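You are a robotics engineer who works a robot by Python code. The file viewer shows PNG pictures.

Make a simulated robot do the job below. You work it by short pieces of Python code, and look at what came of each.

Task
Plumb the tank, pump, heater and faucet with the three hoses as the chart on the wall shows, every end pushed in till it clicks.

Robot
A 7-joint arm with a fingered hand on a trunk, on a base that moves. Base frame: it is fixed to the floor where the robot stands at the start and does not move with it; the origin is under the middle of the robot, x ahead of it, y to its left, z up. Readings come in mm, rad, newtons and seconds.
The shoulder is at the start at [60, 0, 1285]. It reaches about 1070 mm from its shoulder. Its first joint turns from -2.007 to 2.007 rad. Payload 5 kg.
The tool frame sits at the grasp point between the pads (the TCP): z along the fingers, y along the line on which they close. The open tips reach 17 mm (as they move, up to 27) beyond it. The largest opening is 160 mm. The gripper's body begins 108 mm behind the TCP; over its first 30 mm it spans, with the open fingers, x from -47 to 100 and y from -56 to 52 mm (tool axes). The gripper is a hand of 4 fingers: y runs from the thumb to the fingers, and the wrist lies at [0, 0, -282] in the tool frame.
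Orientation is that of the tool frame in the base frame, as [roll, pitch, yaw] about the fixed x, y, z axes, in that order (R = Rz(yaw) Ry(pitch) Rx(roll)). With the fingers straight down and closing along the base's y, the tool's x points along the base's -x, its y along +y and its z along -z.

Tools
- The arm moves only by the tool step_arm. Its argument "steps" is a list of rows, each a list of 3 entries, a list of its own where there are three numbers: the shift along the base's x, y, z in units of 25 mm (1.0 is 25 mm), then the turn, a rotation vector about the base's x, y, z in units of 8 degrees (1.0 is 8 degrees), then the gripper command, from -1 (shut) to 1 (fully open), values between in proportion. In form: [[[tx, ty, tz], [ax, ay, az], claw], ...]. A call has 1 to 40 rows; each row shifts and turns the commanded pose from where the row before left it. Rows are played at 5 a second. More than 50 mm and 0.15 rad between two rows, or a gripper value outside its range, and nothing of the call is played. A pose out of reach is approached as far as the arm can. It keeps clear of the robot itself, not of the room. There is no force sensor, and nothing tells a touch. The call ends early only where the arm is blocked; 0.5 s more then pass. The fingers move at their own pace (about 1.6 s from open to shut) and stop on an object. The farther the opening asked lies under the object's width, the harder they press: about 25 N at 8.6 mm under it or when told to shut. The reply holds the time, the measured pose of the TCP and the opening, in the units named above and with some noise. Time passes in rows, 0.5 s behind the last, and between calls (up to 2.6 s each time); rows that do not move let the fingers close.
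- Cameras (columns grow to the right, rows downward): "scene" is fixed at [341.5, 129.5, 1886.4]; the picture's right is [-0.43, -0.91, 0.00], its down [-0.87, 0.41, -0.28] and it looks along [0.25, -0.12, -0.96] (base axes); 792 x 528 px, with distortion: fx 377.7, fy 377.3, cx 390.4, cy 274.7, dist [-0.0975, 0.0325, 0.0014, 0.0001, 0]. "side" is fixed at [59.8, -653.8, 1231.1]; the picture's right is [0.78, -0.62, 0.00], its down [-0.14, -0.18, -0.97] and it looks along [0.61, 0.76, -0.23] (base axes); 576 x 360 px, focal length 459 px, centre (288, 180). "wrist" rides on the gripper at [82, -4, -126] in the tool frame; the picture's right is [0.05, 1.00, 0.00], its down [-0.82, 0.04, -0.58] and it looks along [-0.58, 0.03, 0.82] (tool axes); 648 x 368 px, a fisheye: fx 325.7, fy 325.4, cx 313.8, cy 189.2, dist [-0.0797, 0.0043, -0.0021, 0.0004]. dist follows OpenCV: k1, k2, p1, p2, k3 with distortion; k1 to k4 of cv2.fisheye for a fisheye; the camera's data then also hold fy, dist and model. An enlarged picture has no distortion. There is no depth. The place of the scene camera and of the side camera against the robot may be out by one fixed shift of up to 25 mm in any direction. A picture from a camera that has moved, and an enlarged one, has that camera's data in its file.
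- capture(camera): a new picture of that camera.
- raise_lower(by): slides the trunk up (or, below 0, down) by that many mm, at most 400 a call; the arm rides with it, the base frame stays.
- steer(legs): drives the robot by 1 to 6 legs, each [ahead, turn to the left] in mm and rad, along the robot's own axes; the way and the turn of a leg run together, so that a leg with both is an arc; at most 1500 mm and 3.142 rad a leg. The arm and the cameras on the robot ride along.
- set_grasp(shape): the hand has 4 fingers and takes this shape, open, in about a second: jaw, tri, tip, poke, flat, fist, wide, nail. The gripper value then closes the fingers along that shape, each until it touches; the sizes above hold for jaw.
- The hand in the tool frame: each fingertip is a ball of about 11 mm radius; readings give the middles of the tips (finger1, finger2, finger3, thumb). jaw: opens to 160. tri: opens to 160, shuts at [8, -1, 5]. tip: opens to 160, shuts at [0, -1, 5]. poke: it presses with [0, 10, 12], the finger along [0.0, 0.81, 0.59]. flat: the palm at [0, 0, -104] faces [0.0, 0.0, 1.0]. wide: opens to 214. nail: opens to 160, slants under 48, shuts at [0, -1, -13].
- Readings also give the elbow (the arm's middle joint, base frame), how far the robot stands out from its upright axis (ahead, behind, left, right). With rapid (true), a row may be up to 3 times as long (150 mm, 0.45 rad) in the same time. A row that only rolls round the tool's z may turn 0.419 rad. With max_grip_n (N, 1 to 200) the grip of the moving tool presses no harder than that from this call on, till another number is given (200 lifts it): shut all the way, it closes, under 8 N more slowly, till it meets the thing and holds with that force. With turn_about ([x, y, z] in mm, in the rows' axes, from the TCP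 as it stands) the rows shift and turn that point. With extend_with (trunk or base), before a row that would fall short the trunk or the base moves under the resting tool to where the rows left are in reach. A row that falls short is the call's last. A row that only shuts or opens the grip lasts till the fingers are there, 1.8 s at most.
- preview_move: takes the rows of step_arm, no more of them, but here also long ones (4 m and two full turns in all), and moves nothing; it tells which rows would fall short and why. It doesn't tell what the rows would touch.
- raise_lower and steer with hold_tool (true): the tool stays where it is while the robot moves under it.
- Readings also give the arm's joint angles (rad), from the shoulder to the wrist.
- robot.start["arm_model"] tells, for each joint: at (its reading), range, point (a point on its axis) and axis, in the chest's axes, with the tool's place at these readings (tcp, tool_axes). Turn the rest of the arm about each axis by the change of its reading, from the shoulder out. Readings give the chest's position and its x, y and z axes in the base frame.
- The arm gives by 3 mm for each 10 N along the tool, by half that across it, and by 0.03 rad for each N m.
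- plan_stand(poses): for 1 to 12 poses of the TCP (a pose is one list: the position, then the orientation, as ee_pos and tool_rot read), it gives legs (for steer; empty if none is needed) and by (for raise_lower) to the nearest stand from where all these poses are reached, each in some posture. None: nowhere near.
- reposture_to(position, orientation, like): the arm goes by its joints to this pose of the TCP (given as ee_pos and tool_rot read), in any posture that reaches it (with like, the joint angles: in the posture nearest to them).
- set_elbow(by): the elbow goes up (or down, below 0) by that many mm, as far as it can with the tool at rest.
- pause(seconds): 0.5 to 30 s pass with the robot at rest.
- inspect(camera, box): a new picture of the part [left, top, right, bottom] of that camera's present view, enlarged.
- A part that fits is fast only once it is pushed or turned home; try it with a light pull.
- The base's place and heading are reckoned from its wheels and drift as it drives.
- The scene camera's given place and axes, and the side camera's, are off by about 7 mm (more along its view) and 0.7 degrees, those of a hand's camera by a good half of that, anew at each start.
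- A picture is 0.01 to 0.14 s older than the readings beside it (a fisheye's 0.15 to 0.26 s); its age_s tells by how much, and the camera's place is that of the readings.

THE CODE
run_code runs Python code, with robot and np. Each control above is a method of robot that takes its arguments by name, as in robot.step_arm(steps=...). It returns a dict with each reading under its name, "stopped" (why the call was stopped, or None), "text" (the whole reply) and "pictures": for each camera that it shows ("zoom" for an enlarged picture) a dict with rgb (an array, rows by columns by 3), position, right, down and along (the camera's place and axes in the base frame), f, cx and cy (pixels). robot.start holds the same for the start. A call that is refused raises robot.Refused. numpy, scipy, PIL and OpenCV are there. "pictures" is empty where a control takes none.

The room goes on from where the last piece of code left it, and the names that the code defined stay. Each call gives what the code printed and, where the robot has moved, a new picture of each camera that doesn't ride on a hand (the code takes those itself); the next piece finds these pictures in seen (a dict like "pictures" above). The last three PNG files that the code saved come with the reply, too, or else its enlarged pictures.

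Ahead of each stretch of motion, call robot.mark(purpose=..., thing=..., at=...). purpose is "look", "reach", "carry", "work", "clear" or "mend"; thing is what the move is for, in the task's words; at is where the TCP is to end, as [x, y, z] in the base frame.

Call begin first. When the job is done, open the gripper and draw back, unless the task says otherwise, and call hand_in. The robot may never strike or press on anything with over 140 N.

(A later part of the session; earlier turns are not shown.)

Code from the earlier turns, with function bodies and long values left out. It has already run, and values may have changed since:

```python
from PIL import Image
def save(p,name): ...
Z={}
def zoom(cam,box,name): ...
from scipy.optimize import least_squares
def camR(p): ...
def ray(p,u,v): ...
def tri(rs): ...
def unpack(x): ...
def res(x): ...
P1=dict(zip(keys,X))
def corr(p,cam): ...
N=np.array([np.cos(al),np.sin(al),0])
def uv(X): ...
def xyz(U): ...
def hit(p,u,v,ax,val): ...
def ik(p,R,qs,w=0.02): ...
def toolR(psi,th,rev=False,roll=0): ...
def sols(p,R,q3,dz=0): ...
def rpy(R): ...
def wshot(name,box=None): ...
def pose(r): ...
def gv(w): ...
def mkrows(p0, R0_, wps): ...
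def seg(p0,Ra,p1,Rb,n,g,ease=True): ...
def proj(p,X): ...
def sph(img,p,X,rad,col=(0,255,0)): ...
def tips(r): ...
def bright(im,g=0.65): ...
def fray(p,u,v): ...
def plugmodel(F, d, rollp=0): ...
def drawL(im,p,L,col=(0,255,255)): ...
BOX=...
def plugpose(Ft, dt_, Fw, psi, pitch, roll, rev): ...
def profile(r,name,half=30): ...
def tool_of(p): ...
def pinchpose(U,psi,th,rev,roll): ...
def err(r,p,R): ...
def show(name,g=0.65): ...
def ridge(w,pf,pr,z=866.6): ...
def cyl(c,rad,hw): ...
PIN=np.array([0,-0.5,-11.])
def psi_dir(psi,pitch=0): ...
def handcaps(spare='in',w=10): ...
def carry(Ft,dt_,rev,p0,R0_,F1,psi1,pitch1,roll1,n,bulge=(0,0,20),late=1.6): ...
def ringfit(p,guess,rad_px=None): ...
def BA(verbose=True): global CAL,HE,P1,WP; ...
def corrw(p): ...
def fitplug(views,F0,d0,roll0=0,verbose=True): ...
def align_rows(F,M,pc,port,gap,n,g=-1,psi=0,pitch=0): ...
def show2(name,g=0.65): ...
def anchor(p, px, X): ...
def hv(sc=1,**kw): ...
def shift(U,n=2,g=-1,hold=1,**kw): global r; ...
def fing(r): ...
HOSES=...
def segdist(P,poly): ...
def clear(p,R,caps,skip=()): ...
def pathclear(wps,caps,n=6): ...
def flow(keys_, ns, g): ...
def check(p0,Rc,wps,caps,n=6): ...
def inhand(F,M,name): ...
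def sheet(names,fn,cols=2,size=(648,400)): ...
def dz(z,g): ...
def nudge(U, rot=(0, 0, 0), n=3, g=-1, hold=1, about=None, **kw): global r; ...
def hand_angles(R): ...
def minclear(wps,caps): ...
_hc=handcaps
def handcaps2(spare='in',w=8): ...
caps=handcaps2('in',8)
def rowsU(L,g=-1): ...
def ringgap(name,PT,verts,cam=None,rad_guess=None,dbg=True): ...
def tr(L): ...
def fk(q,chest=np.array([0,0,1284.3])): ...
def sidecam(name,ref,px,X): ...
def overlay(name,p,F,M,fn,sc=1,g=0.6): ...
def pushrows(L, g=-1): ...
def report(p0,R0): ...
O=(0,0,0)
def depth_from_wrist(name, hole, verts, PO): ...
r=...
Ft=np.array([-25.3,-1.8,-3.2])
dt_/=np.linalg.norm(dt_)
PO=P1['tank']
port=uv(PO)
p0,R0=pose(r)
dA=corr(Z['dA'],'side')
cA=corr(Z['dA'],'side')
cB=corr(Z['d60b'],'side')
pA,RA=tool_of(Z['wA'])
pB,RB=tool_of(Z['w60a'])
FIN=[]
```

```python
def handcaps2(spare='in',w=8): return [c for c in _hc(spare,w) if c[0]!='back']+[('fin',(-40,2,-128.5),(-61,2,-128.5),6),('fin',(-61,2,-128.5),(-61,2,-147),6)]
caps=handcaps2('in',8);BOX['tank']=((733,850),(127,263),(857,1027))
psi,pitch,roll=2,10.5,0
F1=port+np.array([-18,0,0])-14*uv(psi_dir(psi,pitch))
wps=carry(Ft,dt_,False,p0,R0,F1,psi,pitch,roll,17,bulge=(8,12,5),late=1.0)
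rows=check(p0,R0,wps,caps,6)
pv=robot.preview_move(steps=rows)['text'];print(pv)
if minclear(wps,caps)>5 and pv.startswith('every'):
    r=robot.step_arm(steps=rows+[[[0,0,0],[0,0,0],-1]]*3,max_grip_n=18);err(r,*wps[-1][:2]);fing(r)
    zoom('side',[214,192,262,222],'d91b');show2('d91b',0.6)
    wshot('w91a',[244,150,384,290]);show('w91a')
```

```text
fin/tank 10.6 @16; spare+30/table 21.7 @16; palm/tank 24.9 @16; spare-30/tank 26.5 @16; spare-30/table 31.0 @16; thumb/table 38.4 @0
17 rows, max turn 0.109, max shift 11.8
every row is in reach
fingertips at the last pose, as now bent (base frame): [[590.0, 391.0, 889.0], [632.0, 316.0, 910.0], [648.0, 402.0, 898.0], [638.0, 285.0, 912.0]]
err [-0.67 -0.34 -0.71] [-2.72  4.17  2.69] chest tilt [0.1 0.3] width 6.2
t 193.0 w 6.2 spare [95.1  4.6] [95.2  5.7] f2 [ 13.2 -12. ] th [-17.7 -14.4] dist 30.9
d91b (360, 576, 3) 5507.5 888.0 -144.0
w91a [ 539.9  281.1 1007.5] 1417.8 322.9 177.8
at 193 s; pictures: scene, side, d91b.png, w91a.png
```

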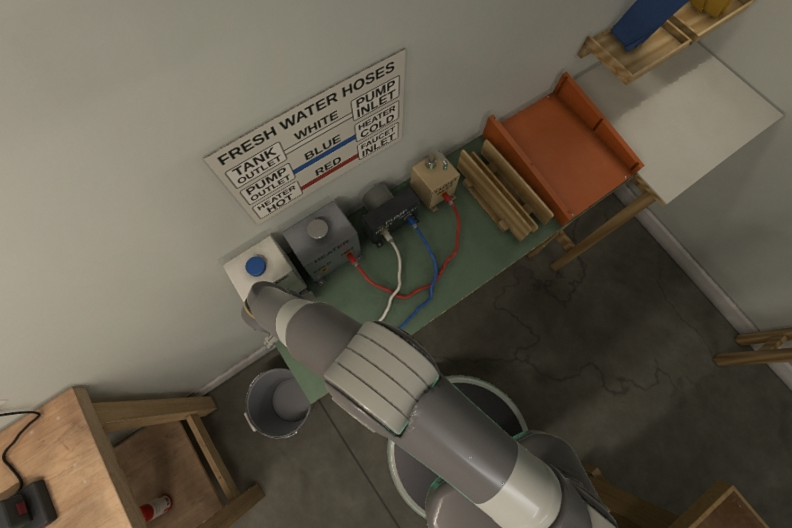

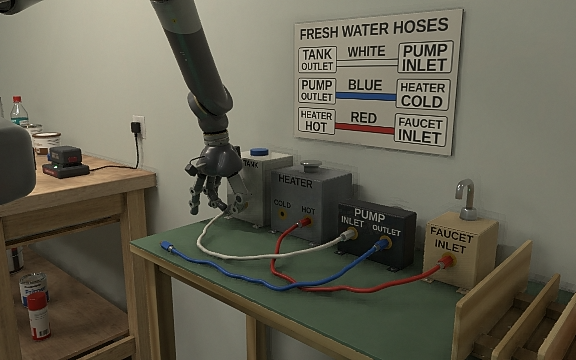

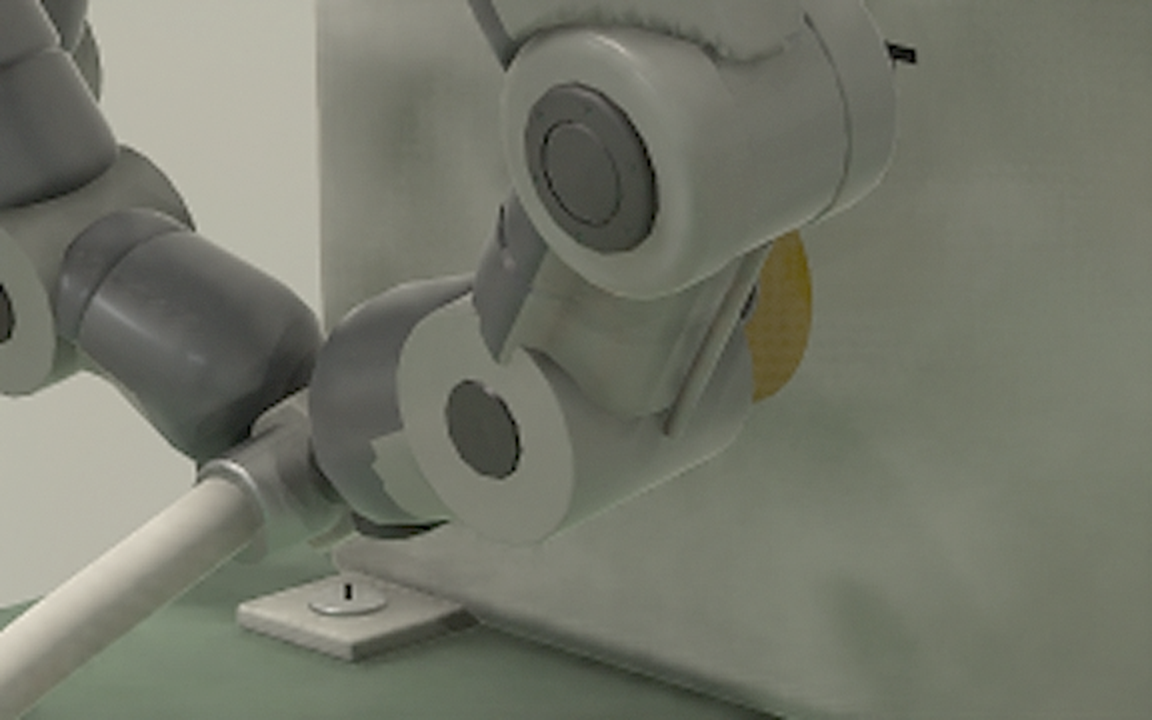

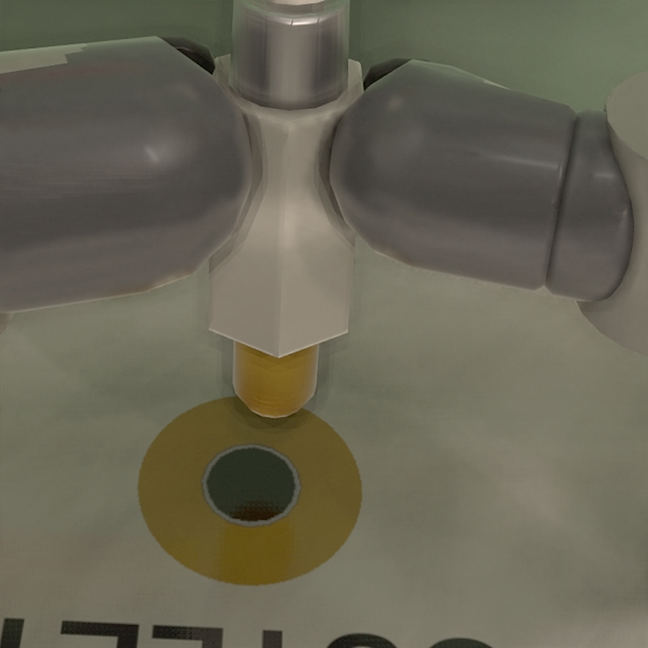

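```python
w=anchor(corrw(Z['w91a']),(251.5,485),PO);d=sidecam('d91b','dTk',(264.6,161.9),PO)
p0,R0=pose(r);pc,Rc=tool_of(Z['w91a'])
Lw=hv(fT=(279,357),fUL=(348,332),fUR=(209,331),rT=(289,119))
Ld=[((-40,0,0),(232/2,511/2))]
F,M=fitplug([(w,Lw),(d,Ld)],p0+R0@Ft,R0@dt_,2);_=inhand(F,M,'w91a');print('two views',uv(F+14*M[:,0]-PO))
Ft1=np.array([-24.5,-0.9,-3.0]);dt1=np.array([-1,0.005,-0.03]);dt1/=np.linalg.norm(dt1)
sh=w['position']-corrw(Z['w91a'])['position']
print('from hand',uv(pc+sh+Rc@(Ft1+14*dt1)-PO));hand_angles(Rc)
for nm,po,hp in[('w91a',PO,None),('w66a',P1['fau'],None),('w51a',P1['pout'],None),('w80c',P1['hot'],None)]:
    try: ringgap(nm,po,[(0,0)])
    except Exception as e: print(nm,e)
overlay('d91b',d,F,M,'o1.png',2)
```

```text
anchor shift [1.19 1.61 1.84]
anchor shift [-0.15  0.18  0.13]
F [702.61 200.54 903.33] tip [716.39 201.35 905.7 ] psi 3.3 pitch 9.7 roll -4.6 res [ 0.2  0.2  0.1 -0.3 -0.2  0.3 -0.4  0.9 -0.7  0.7]
in tool [-27.82   0.6   -2.91] [-1.    0.02 -0.02] lean -1.2 skew 1.3 s 27.7 offset 8.7
two views [-17.22   1.79  -1.39]
from hand [-19.28   1.53   0.17]
hand heading 2.0 lean 8.5 roll -0.2  y-axis yaw 1.9
w91a ring n 81 centre off [ 0.   -1.74 -2.68] r 14.44 rms 0.03
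-1.0:[111.]; -0.5:[110.3]; 0.0:[109.7]; 0.5:[109.1]; 1.0:[108.4]; 1.5:[107.8]; 2.0:[107.1]; 2.5:[106.5]
w66a ring n 90 centre off [ 0.   -0.13  0.22] r 14.06 rms 0.06
-1.0:[121.7]; -0.5:[120.9]; 0.0:[120.1]; 0.5:[119.4]; 1.0:[118.6]; 1.5:[117.9]; 2.0:[117.1]; 2.5:[116.3]
w51a ring n 90 centre off [ 0.    1.82 -1.32] r 14.44 rms 0.02
-1.0:[131.9]; -0.5:[131.]; 0.0:[130.]; 0.5:[129.1]; 1.0:[128.2]; 1.5:[127.3]; 2.0:[126.4]; 2.5:[125.5]
w80c ring n 82 centre off [ 0.   -0.85 -0.15] r 14.31 rms 0.04
-1.0:[104.]; -0.5:[103.3]; 0.0:[102.6]; 0.5:[101.9]; 1.0:[101.2]; 1.5:[100.5]; 2.0:[99.8]; 2.5:[99.2]
at 193 s; pictures: o1.png
```

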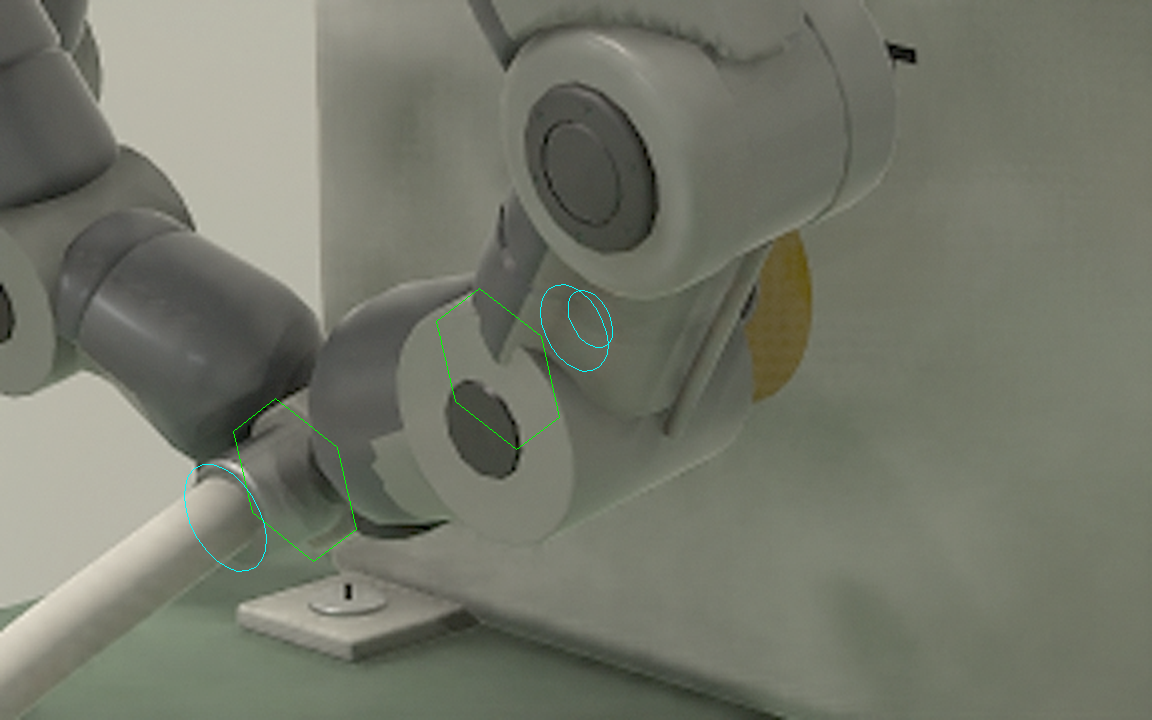

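```python
robot.mark(purpose='work',thing='white hose plug into tank outlet',at=(pose(r)[0]+N*28).tolist())
nudge([14.9,-1.7,1.7],n=3,hold=3)
zoom('side',[216,190,264,220],'d92b');show2('d92b',0.6)
wshot('w92a',[244,150,384,290]);show('w92a')
zoom('side',[195,135,275,185],'d92');show2('d92',0.7)
pb,Rb=tool_of(Z['w92a']);pathclear([(pb,Rb,-1)],caps)
```

```text
t 194.3 pinch moved [14.88 -0.64  4.3 ] at [689.89 198.5  911.98] tilt [0.2 0.1] width 6.2 None
d92b (360, 576, 3) 5507.5 864.0 -120.0
w92a [ 556.3  280.9 1010.9] 1417.8 322.9 177.8
d92 (360, 576, 3) 3304.5 669.6 324.0
fin/tank 2.9 @0; palm/tank 10.3 @0; spare-30/tank 10.7 @0; spare+30/table 23.1 @0; fin/tcap 24.1 @0; thumb/tank 28.1 @0
at 194 s; pictures: scene, side, d92b.png, w92a.png, d92.png
```

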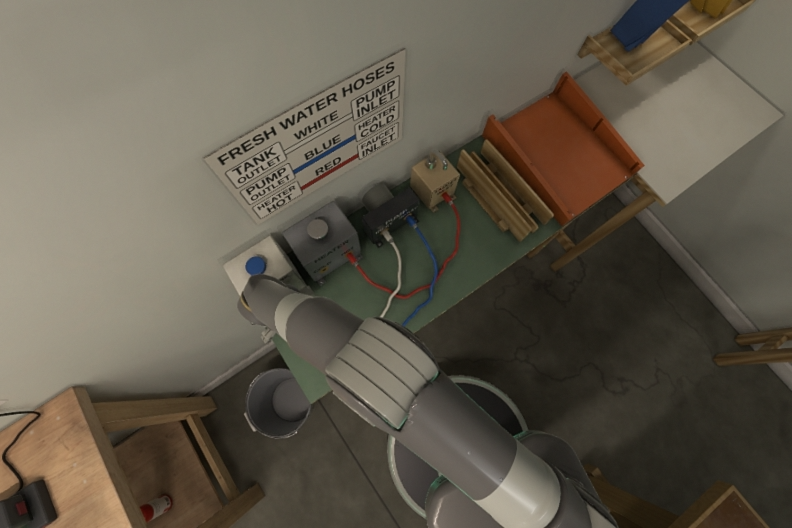

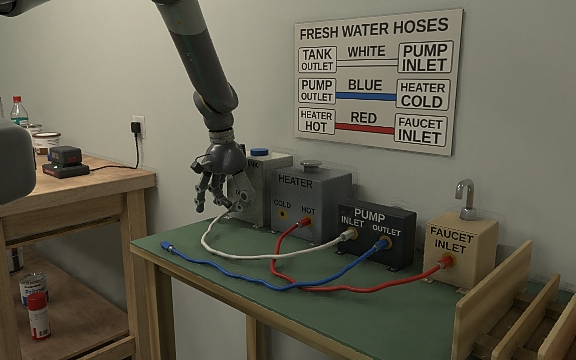

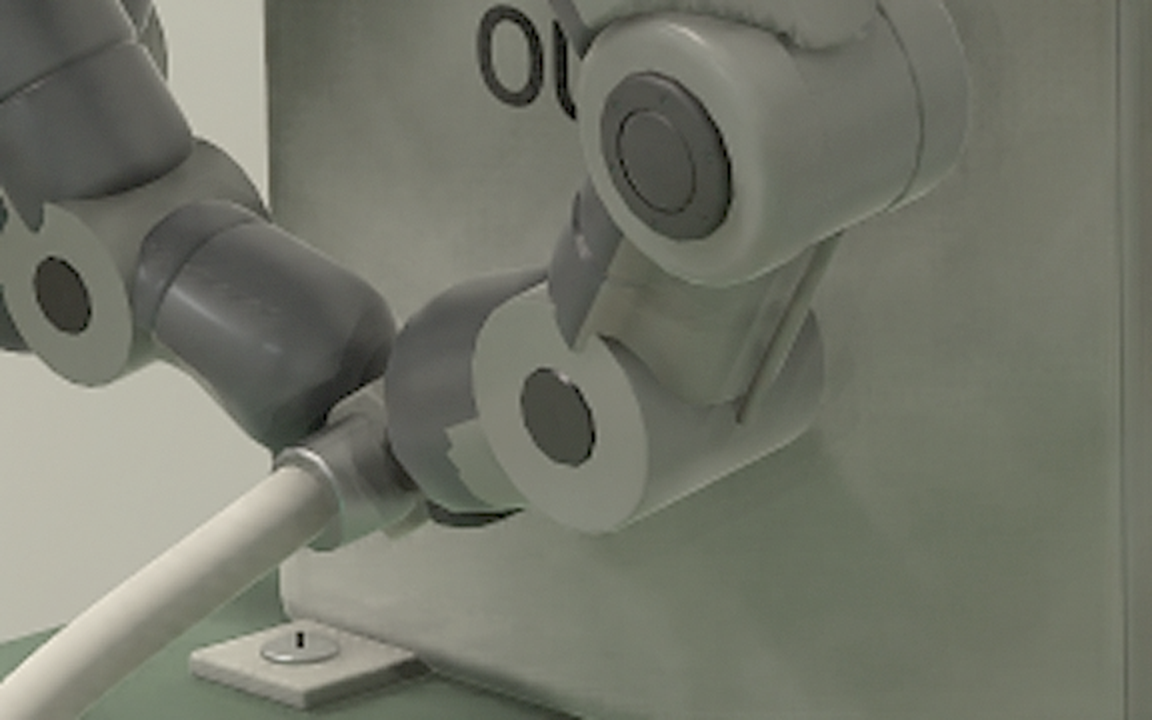

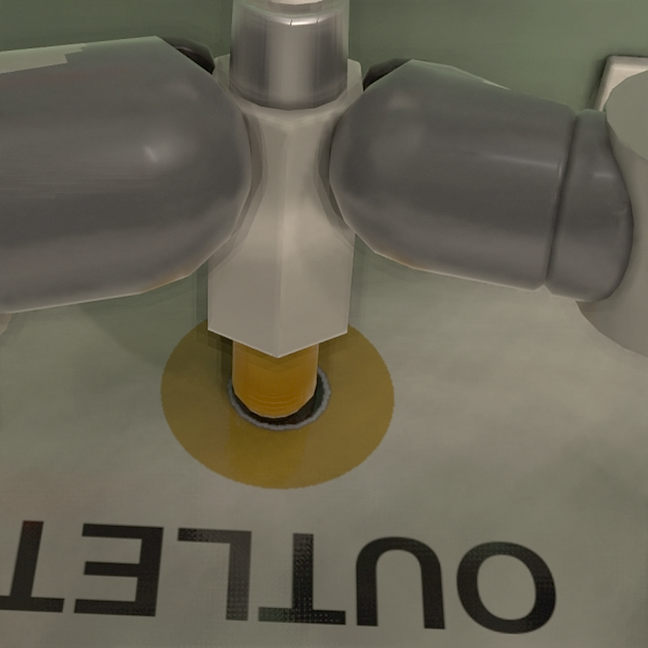

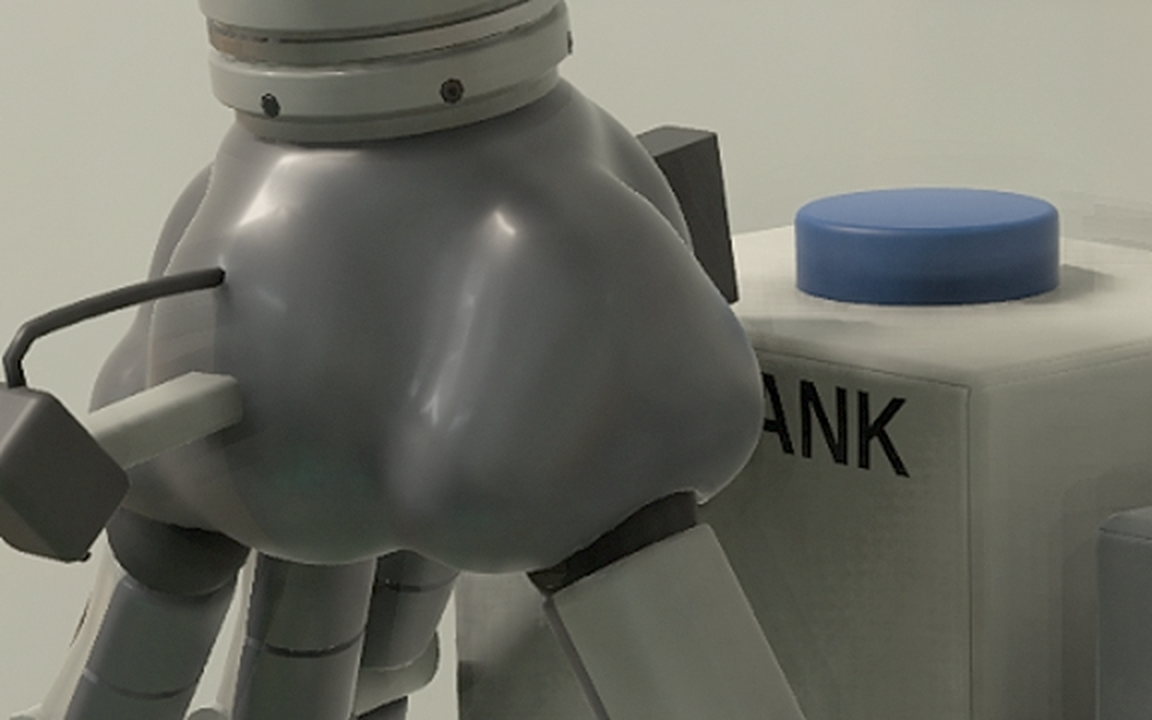

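```python
w=anchor(corrw(Z['w92a']),(279.5,393),PO);d=sidecam('d92b','dTk',(264.6,161.9),PO)
p0,R0=pose(r);pc,Rc=tool_of(Z['w92a'])
Ld=[((-40,0,0),(308/2,499/2))]
F,M=fitplug([(w,Lw),(d,Ld)],p0+R0@Ft,R0@dt_,2);_=inhand(F,M,'w92a');print('two views',uv(F+14*M[:,0]-PO))
sh=w['position']-corrw(Z['w92a'])['position']
print('from hand',uv(pc+sh+Rc@(Ft1+14*dt1)-PO));hand_angles(Rc);ringgap('w92a',PO,[(0,0)])
```

```text
anchor shift [0.8  2.6  1.19]
anchor shift [-0.15  0.18  0.13]
F [717.75 198.16 906.66] tip [731.54 198.87 908.98] psi 2.9 pitch 9.5 roll -4.4 res [ 0.2  0.2  0.1 -0.3 -0.3  0.2 -0.4  0.8 -0.7  0.7]
in tool [-26.72   1.61  -2.96] [-1.    0.02 -0.02] lean -1.0 skew 1.3 s 26.6 offset 8.6
two views [-2.08 -0.69  1.89]
from hand [-3.42 -0.91  2.98]
hand heading 1.6 lean 8.6 roll -0.1  y-axis yaw 1.6
w92a ring n 69 centre off [ 0.   -2.82 -2.34] r 14.34 rms 0.03
-1.0:[89.]; -0.5:[88.3]; 0.0:[87.7]; 0.5:[87.1]; 1.0:[86.4]; 1.5:[85.8]; 2.0:[85.2]; 2.5:[84.6]
at 194 s; pictures: none, as the robot has not moved
```

```python
p0,R0=pose(r)
r=robot.step_arm(steps=pushrows([((0.8,0.8,-1.6),O),((2.2,0,0),O),((1.5,0,0),O),(O,O),(O,O)]),max_grip_n=24);report(p0,R0)
zoom('side',[216,190,264,220],'d93b');show2('d93b',0.6)
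wshot('w93a',[244,150,384,290]);show('w93a')
```

```text
t 195.4 pinch moved [ 2.87 -0.96 -2.1 ] at [692.76 197.54 909.88] tilt [-0.3  0. ] w 5.6 None
hand heading 1.7 lean 8.6 roll -0.1  y-axis yaw 1.6
d93b (360, 576, 3) 5507.5 864.0 -120.0
w93a [ 559.7  282.8 1007.8] 1417.8 322.9 177.8
at 195 s; pictures: scene, side, d93b.png, w93a.png
```

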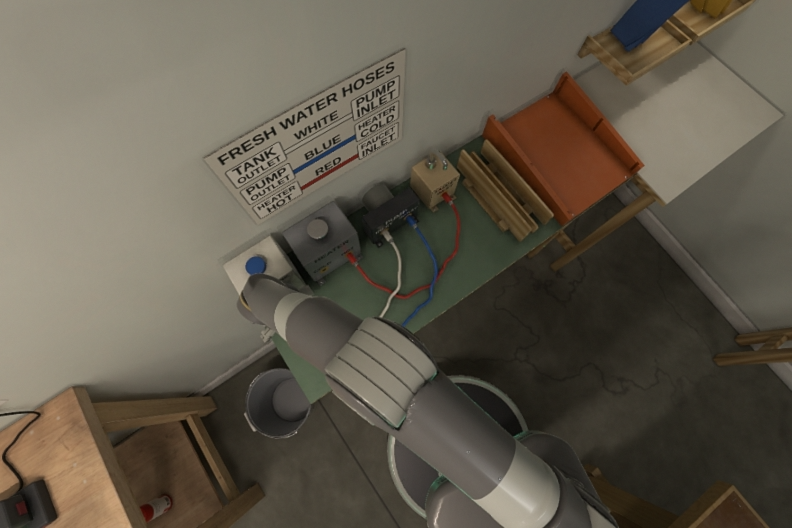

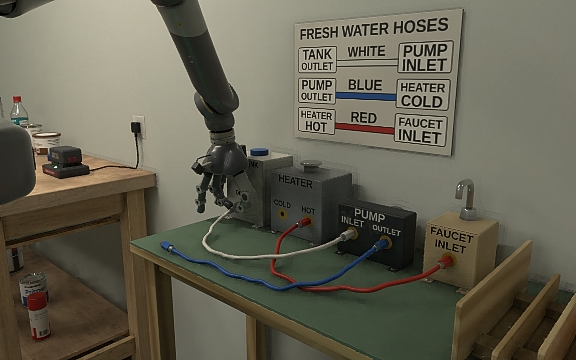

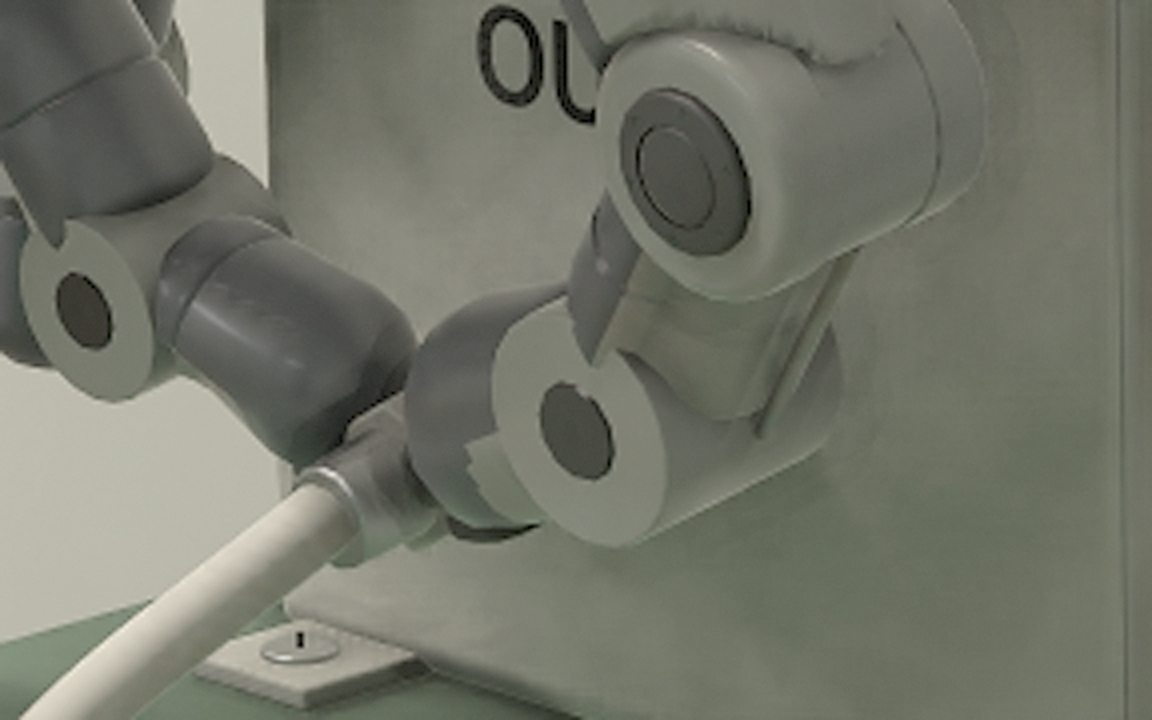

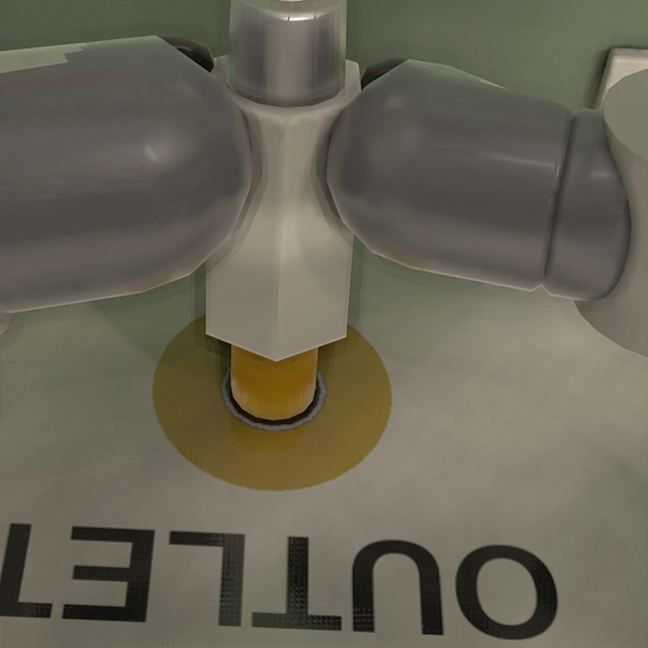

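```python
p0,R0=pose(r)
r=robot.step_arm(steps=pushrows([((3,0,0.7),O),((3,0.2,1.3),(0,-0.7,0)),((3,0.2,1.3),(0,-0.7,0)),((2.5,0.2,1.0),(0,-0.6,0)),(O,O),(O,O)]));report(p0,R0)
zoom('side',[216,190,264,220],'d94b');show2('d94b',0.6)
zoom('side',[195,135,275,185],'d94');show2('d94',0.7)
wshot('w94a',[244,150,384,290]);show('w94a')
pb,Rb=tool_of(Z['w94a']);pathclear([(pb,Rb,-1)],caps)
```

```text
t 196.7 pinch moved [4.85 0.56 1.25] at [697.61 198.1  911.13] tilt [-1.2 -0.2] w 5.1 None
hand heading 1.7 lean 10.1 roll -0.4  y-axis yaw 1.6
d94b (360, 576, 3) 5507.5 864.0 -120.0
d94 (360, 576, 3) 3304.5 669.6 324.0
w94a [ 561.6  284.1 1008.7] 1417.8 322.9 177.8
fin/tank 3.5 @0; spare-30/tank 4.2 @0; palm/tank 5.3 @0; fin/tcap 19.1 @0; thumb/tank 19.7 @0; spare+30/table 23.0 @0
at 197 s; pictures: scene, side, d94b.png, d94.png, w94a.png
```

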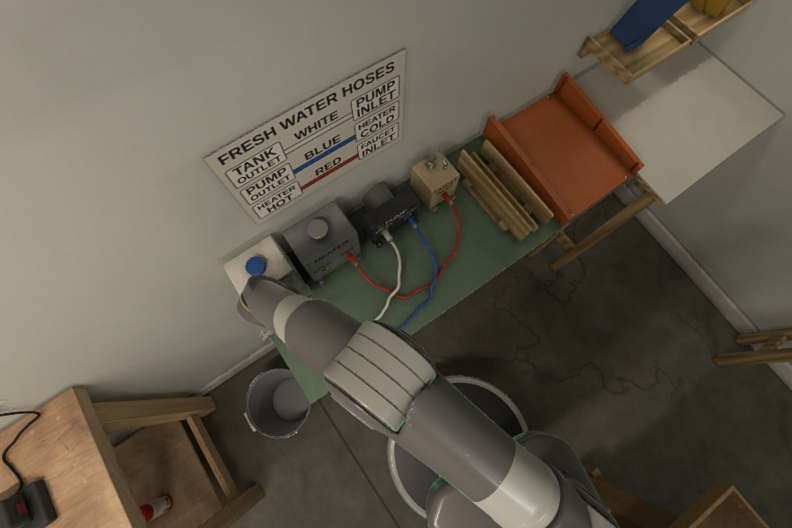

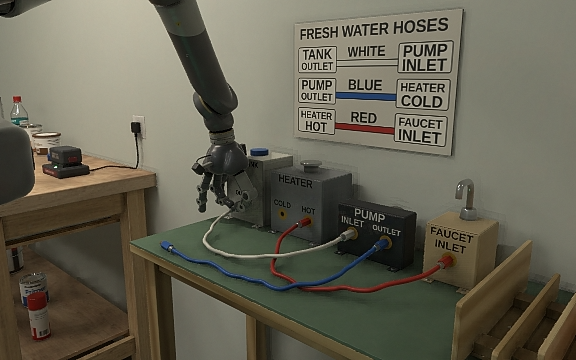

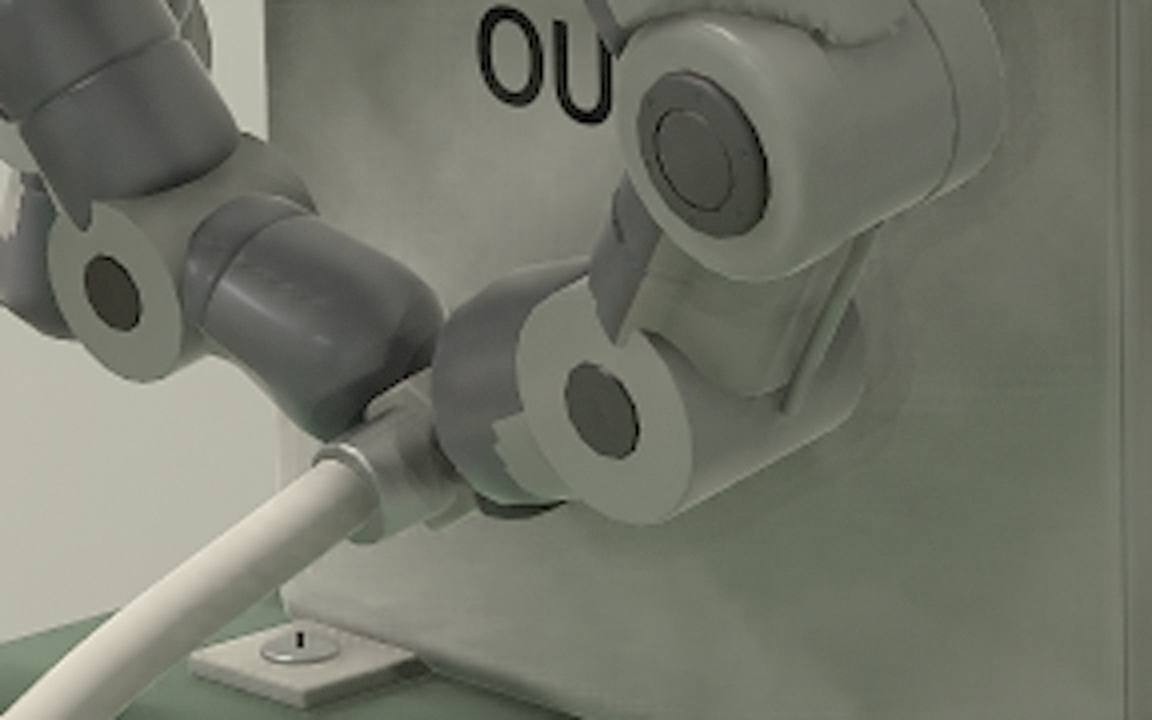

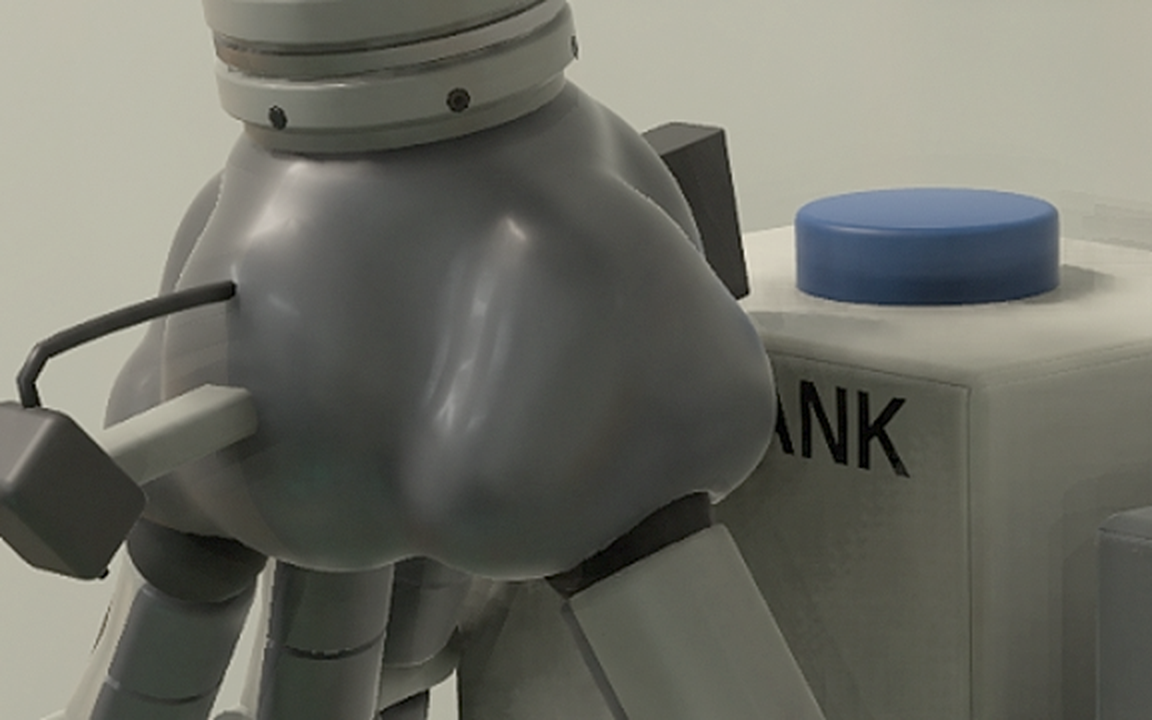

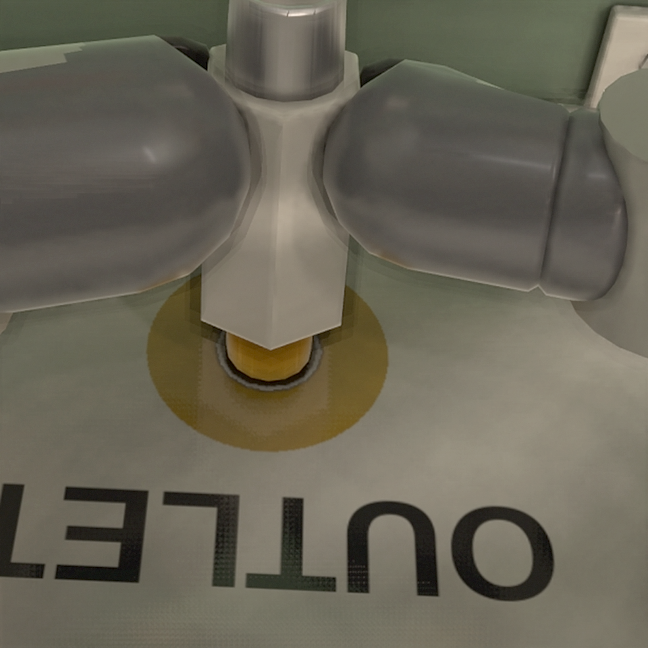

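```python
p0,R0=pose(r)
r=robot.step_arm(steps=pushrows([((0.5,0,1.5),O),((0.5,0,1.5),O),(O,O)]));report(p0,R0)
wshot('w95a',[244,150,384,290]);show('w95a')
nudge([-7,0,-1.5],n=2,hold=0,max_grip_n=8)
nudge([-7,0,-0.5],(0,-1,0.5),n=4,hold=2,max_grip_n=1)
zoom('side',[216,190,264,220],'d96b');show2('d96b',0.6)
wshot('w96a',[244,150,384,290]);show('w96a');fing(r)
```

```text
t 197.4 pinch moved [1.22 0.48 2.3 ] at [698.83 198.58 913.43] tilt [-0.7  0. ] w 5.0 None
hand heading 1.8 lean 10.0 roll -0.3  y-axis yaw 1.7
w95a [ 561.1  284.1 1010.6] 1417.8 322.9 177.8
t 198.3 pinch moved [-0.79 -0.71  2.29] at [698.04 197.87 915.72] tilt [0.1 0.1] width 4.4 None
t 199.9 pinch moved [-4.31 -0.36  0.36] at [693.73 197.51 916.08] tilt [0.3 0.1] width 6.1 None
d96b (360, 576, 3) 5507.5 864.0 -120.0
w96a [ 554.8  281.5 1009.3] 1417.8 322.9 177.8
t 199.9 w 6.1 spare [118.6  -9.8] [115.4  -7.3] f2 [ 12.5 -10.8] th [-19.4 -13.2] dist 31.9
at 200 s; pictures: scene, side, w95a.png, d96b.png, w96a.png
```

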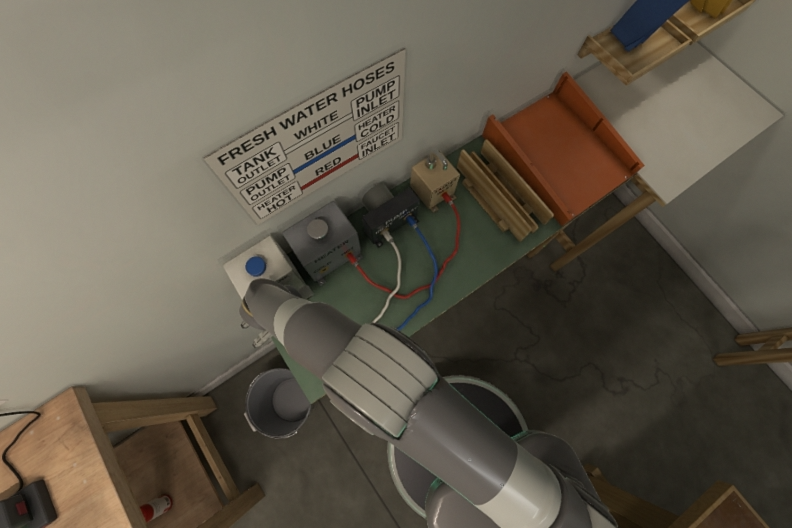

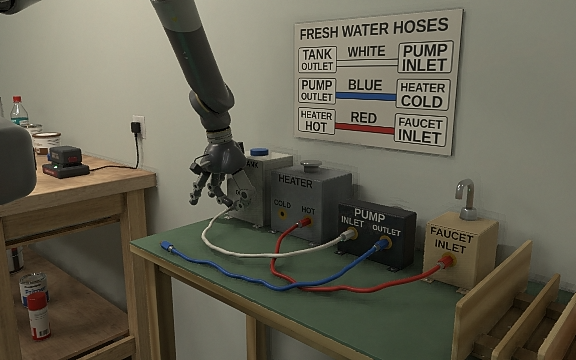

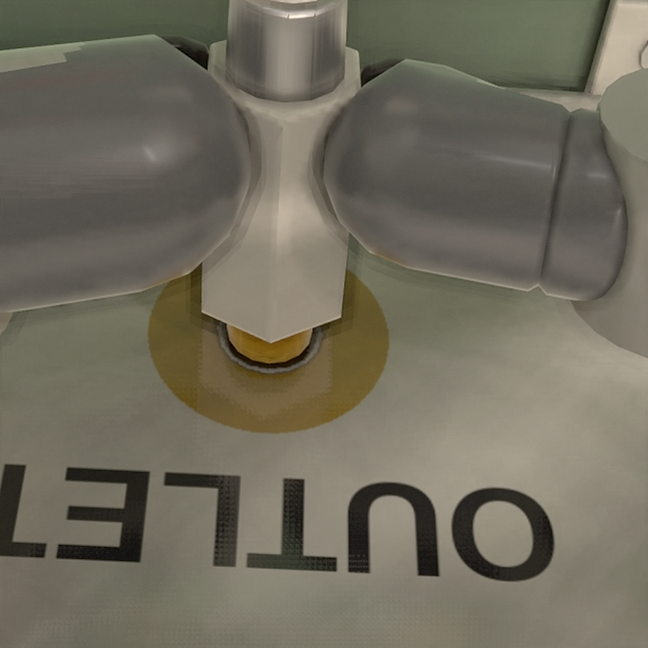

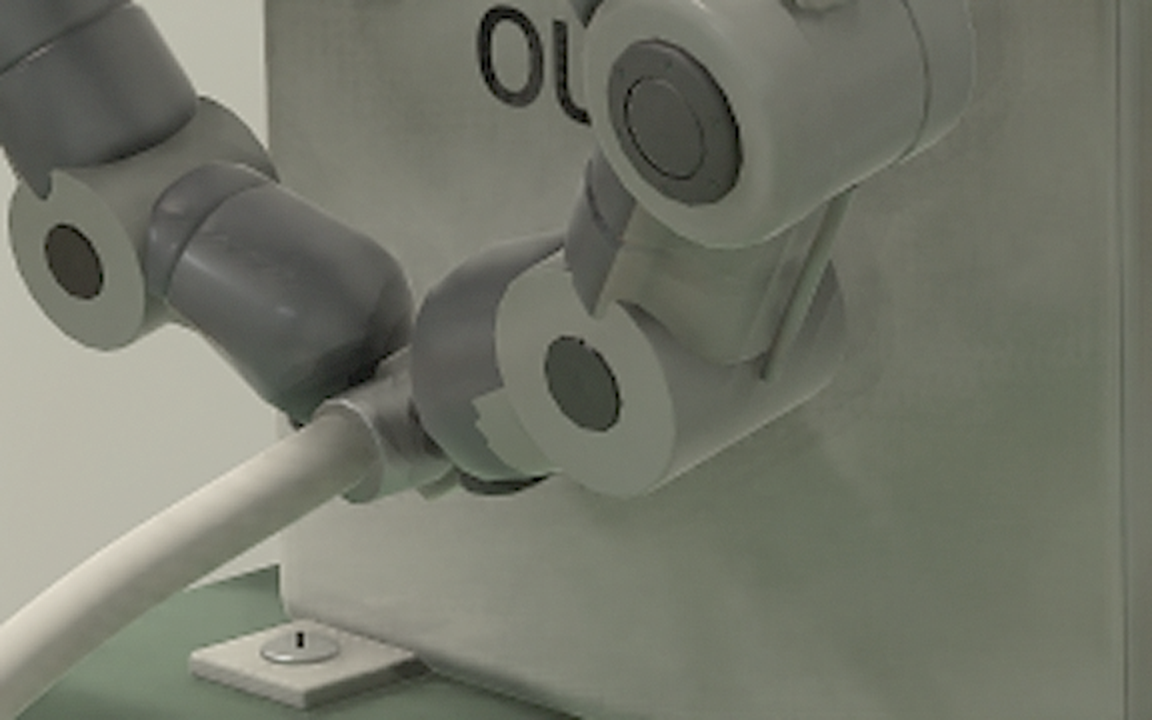

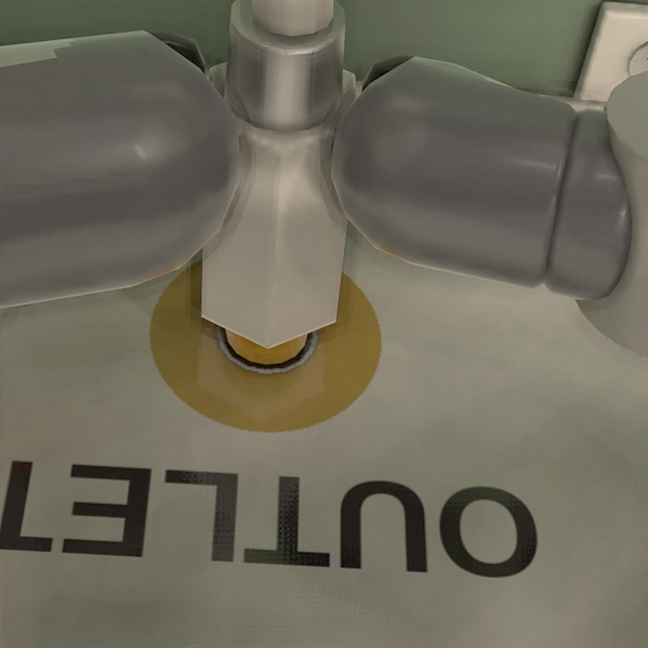

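```python
nudge([-6.8,0,-0.7],(0,-1,1),n=3,hold=2,max_grip_n=1)
zoom('side',[216,190,264,220],'d97b');show2('d97b',0.6)
wshot('w97a',[244,150,384,290]);show('w97a');fing(r);hand_angles(pose(r)[1])
pb,Rb=tool_of(Z['w97a']);print(uv(pb+Rb@PIN));pathclear([(pb+N*10,Rb,-1)],caps)
```

```text
t 201.0 pinch moved [-9.08 -1.62 -2.85] at [684.65 195.89 913.23] tilt [0.2 0.1] width 5.8 None
d97b (360, 576, 3) 5507.5 864.0 -120.0
w97a [ 544.   278.6 1005.7] 1417.8 322.9 177.8
t 201.0 w 5.8 spare [120.3 -11.8] [122.2 -11.5] f2 [ 12.5 -10.8] th [-19.4 -13.2] dist 31.9
hand heading 3.3 lean 12.8 roll -0.1  y-axis yaw 3.2
[684.66 197.75 912.88]
fin/tank 8.9 @0; spare-30/tank 12.6 @0; palm/tank 14.4 @0; thumb/tank 22.7 @0; spare+30/table 23.5 @0; f2/tank 28.2 @0
at 201 s; pictures: scene, side, d97b.png, w97a.png
```

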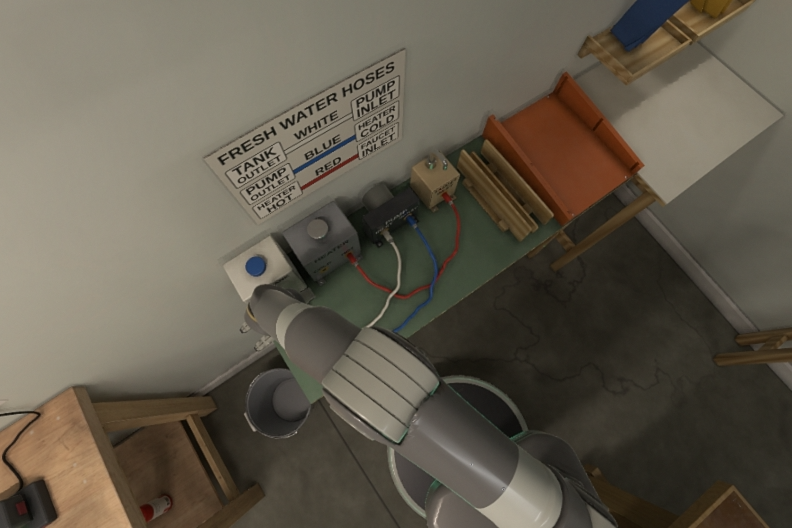

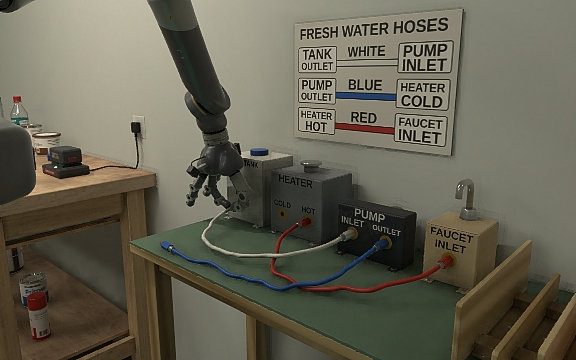

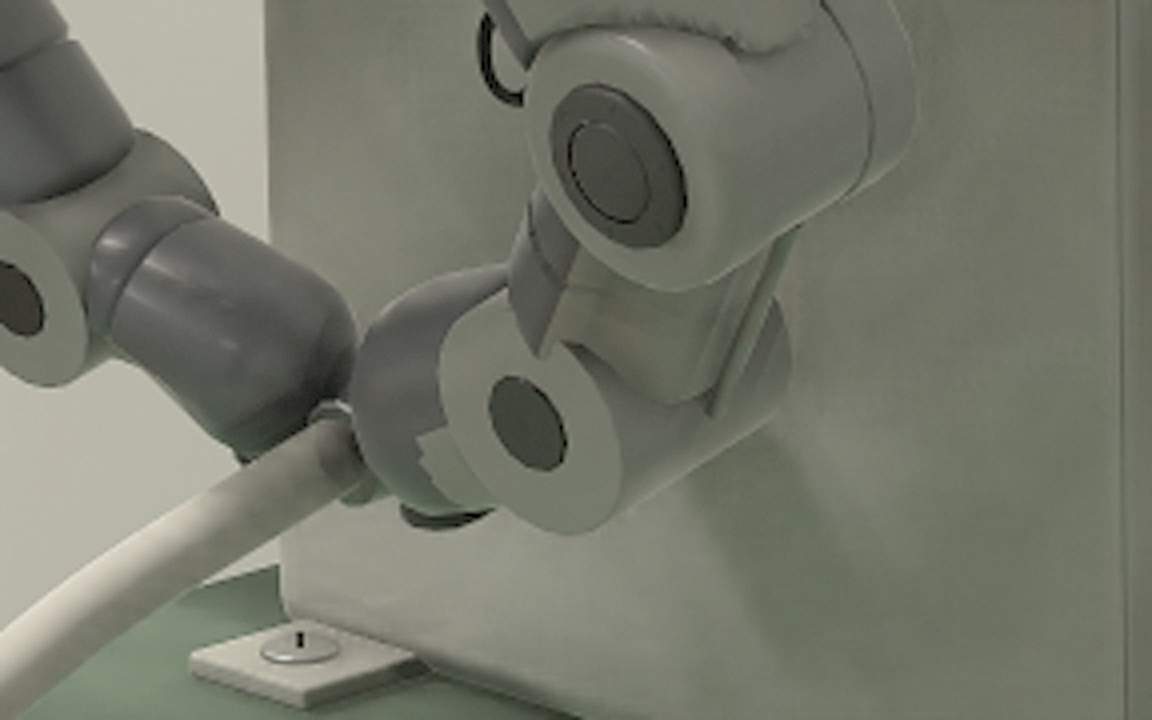

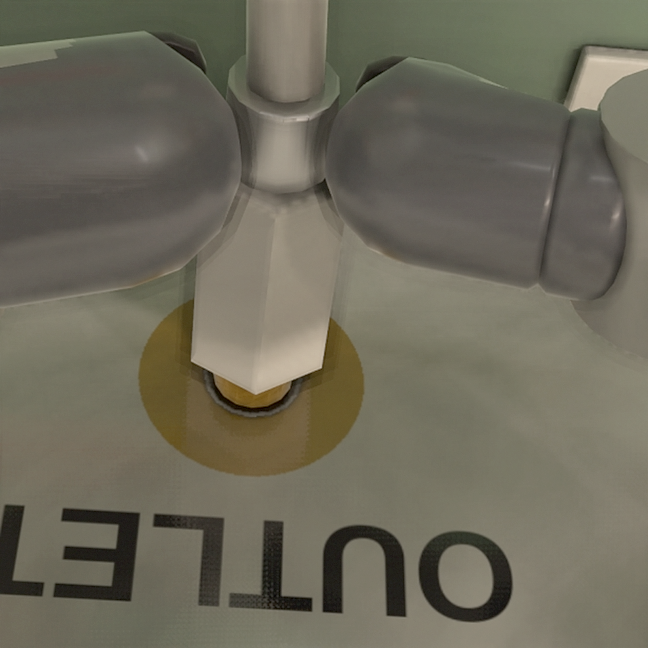

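```python
p0,R0=pose(r)
r=robot.step_arm(steps=pushrows([((0.8,0.3,1.0),O),((0.3,0,0.4),O),((0.2,0,0),O)]+[((3.7,0,0.65),O)]*5+[(O,O)]*2),max_grip_n=25);report(p0,R0);fing(r)
zoom('side',[216,190,264,220],'d98b');show2('d98b',0.6)
wshot('w98c',[269,195,339,265]);show('w98c',0.55)
```

```text
t 203.1 pinch moved [10.11  3.54  1.23] at [694.77 199.43 914.46] tilt [-1.5 -0.2] w 4.1 None
hand heading 2.9 lean 12.0 roll -0.3  y-axis yaw 2.8
t 203.1 w 4.1 spare [94.9  5.1] [103.7   1.2] f2 [ 12.5 -12.1] th [-18.  -12.6] dist 30.5
d98b (360, 576, 3) 5507.5 864.0 -120.0
w98c [ 554.5  281.8 1008.5] 2417.3 399.4 11.7
at 203 s; pictures: scene, side, d98b.png, w98c.png
```

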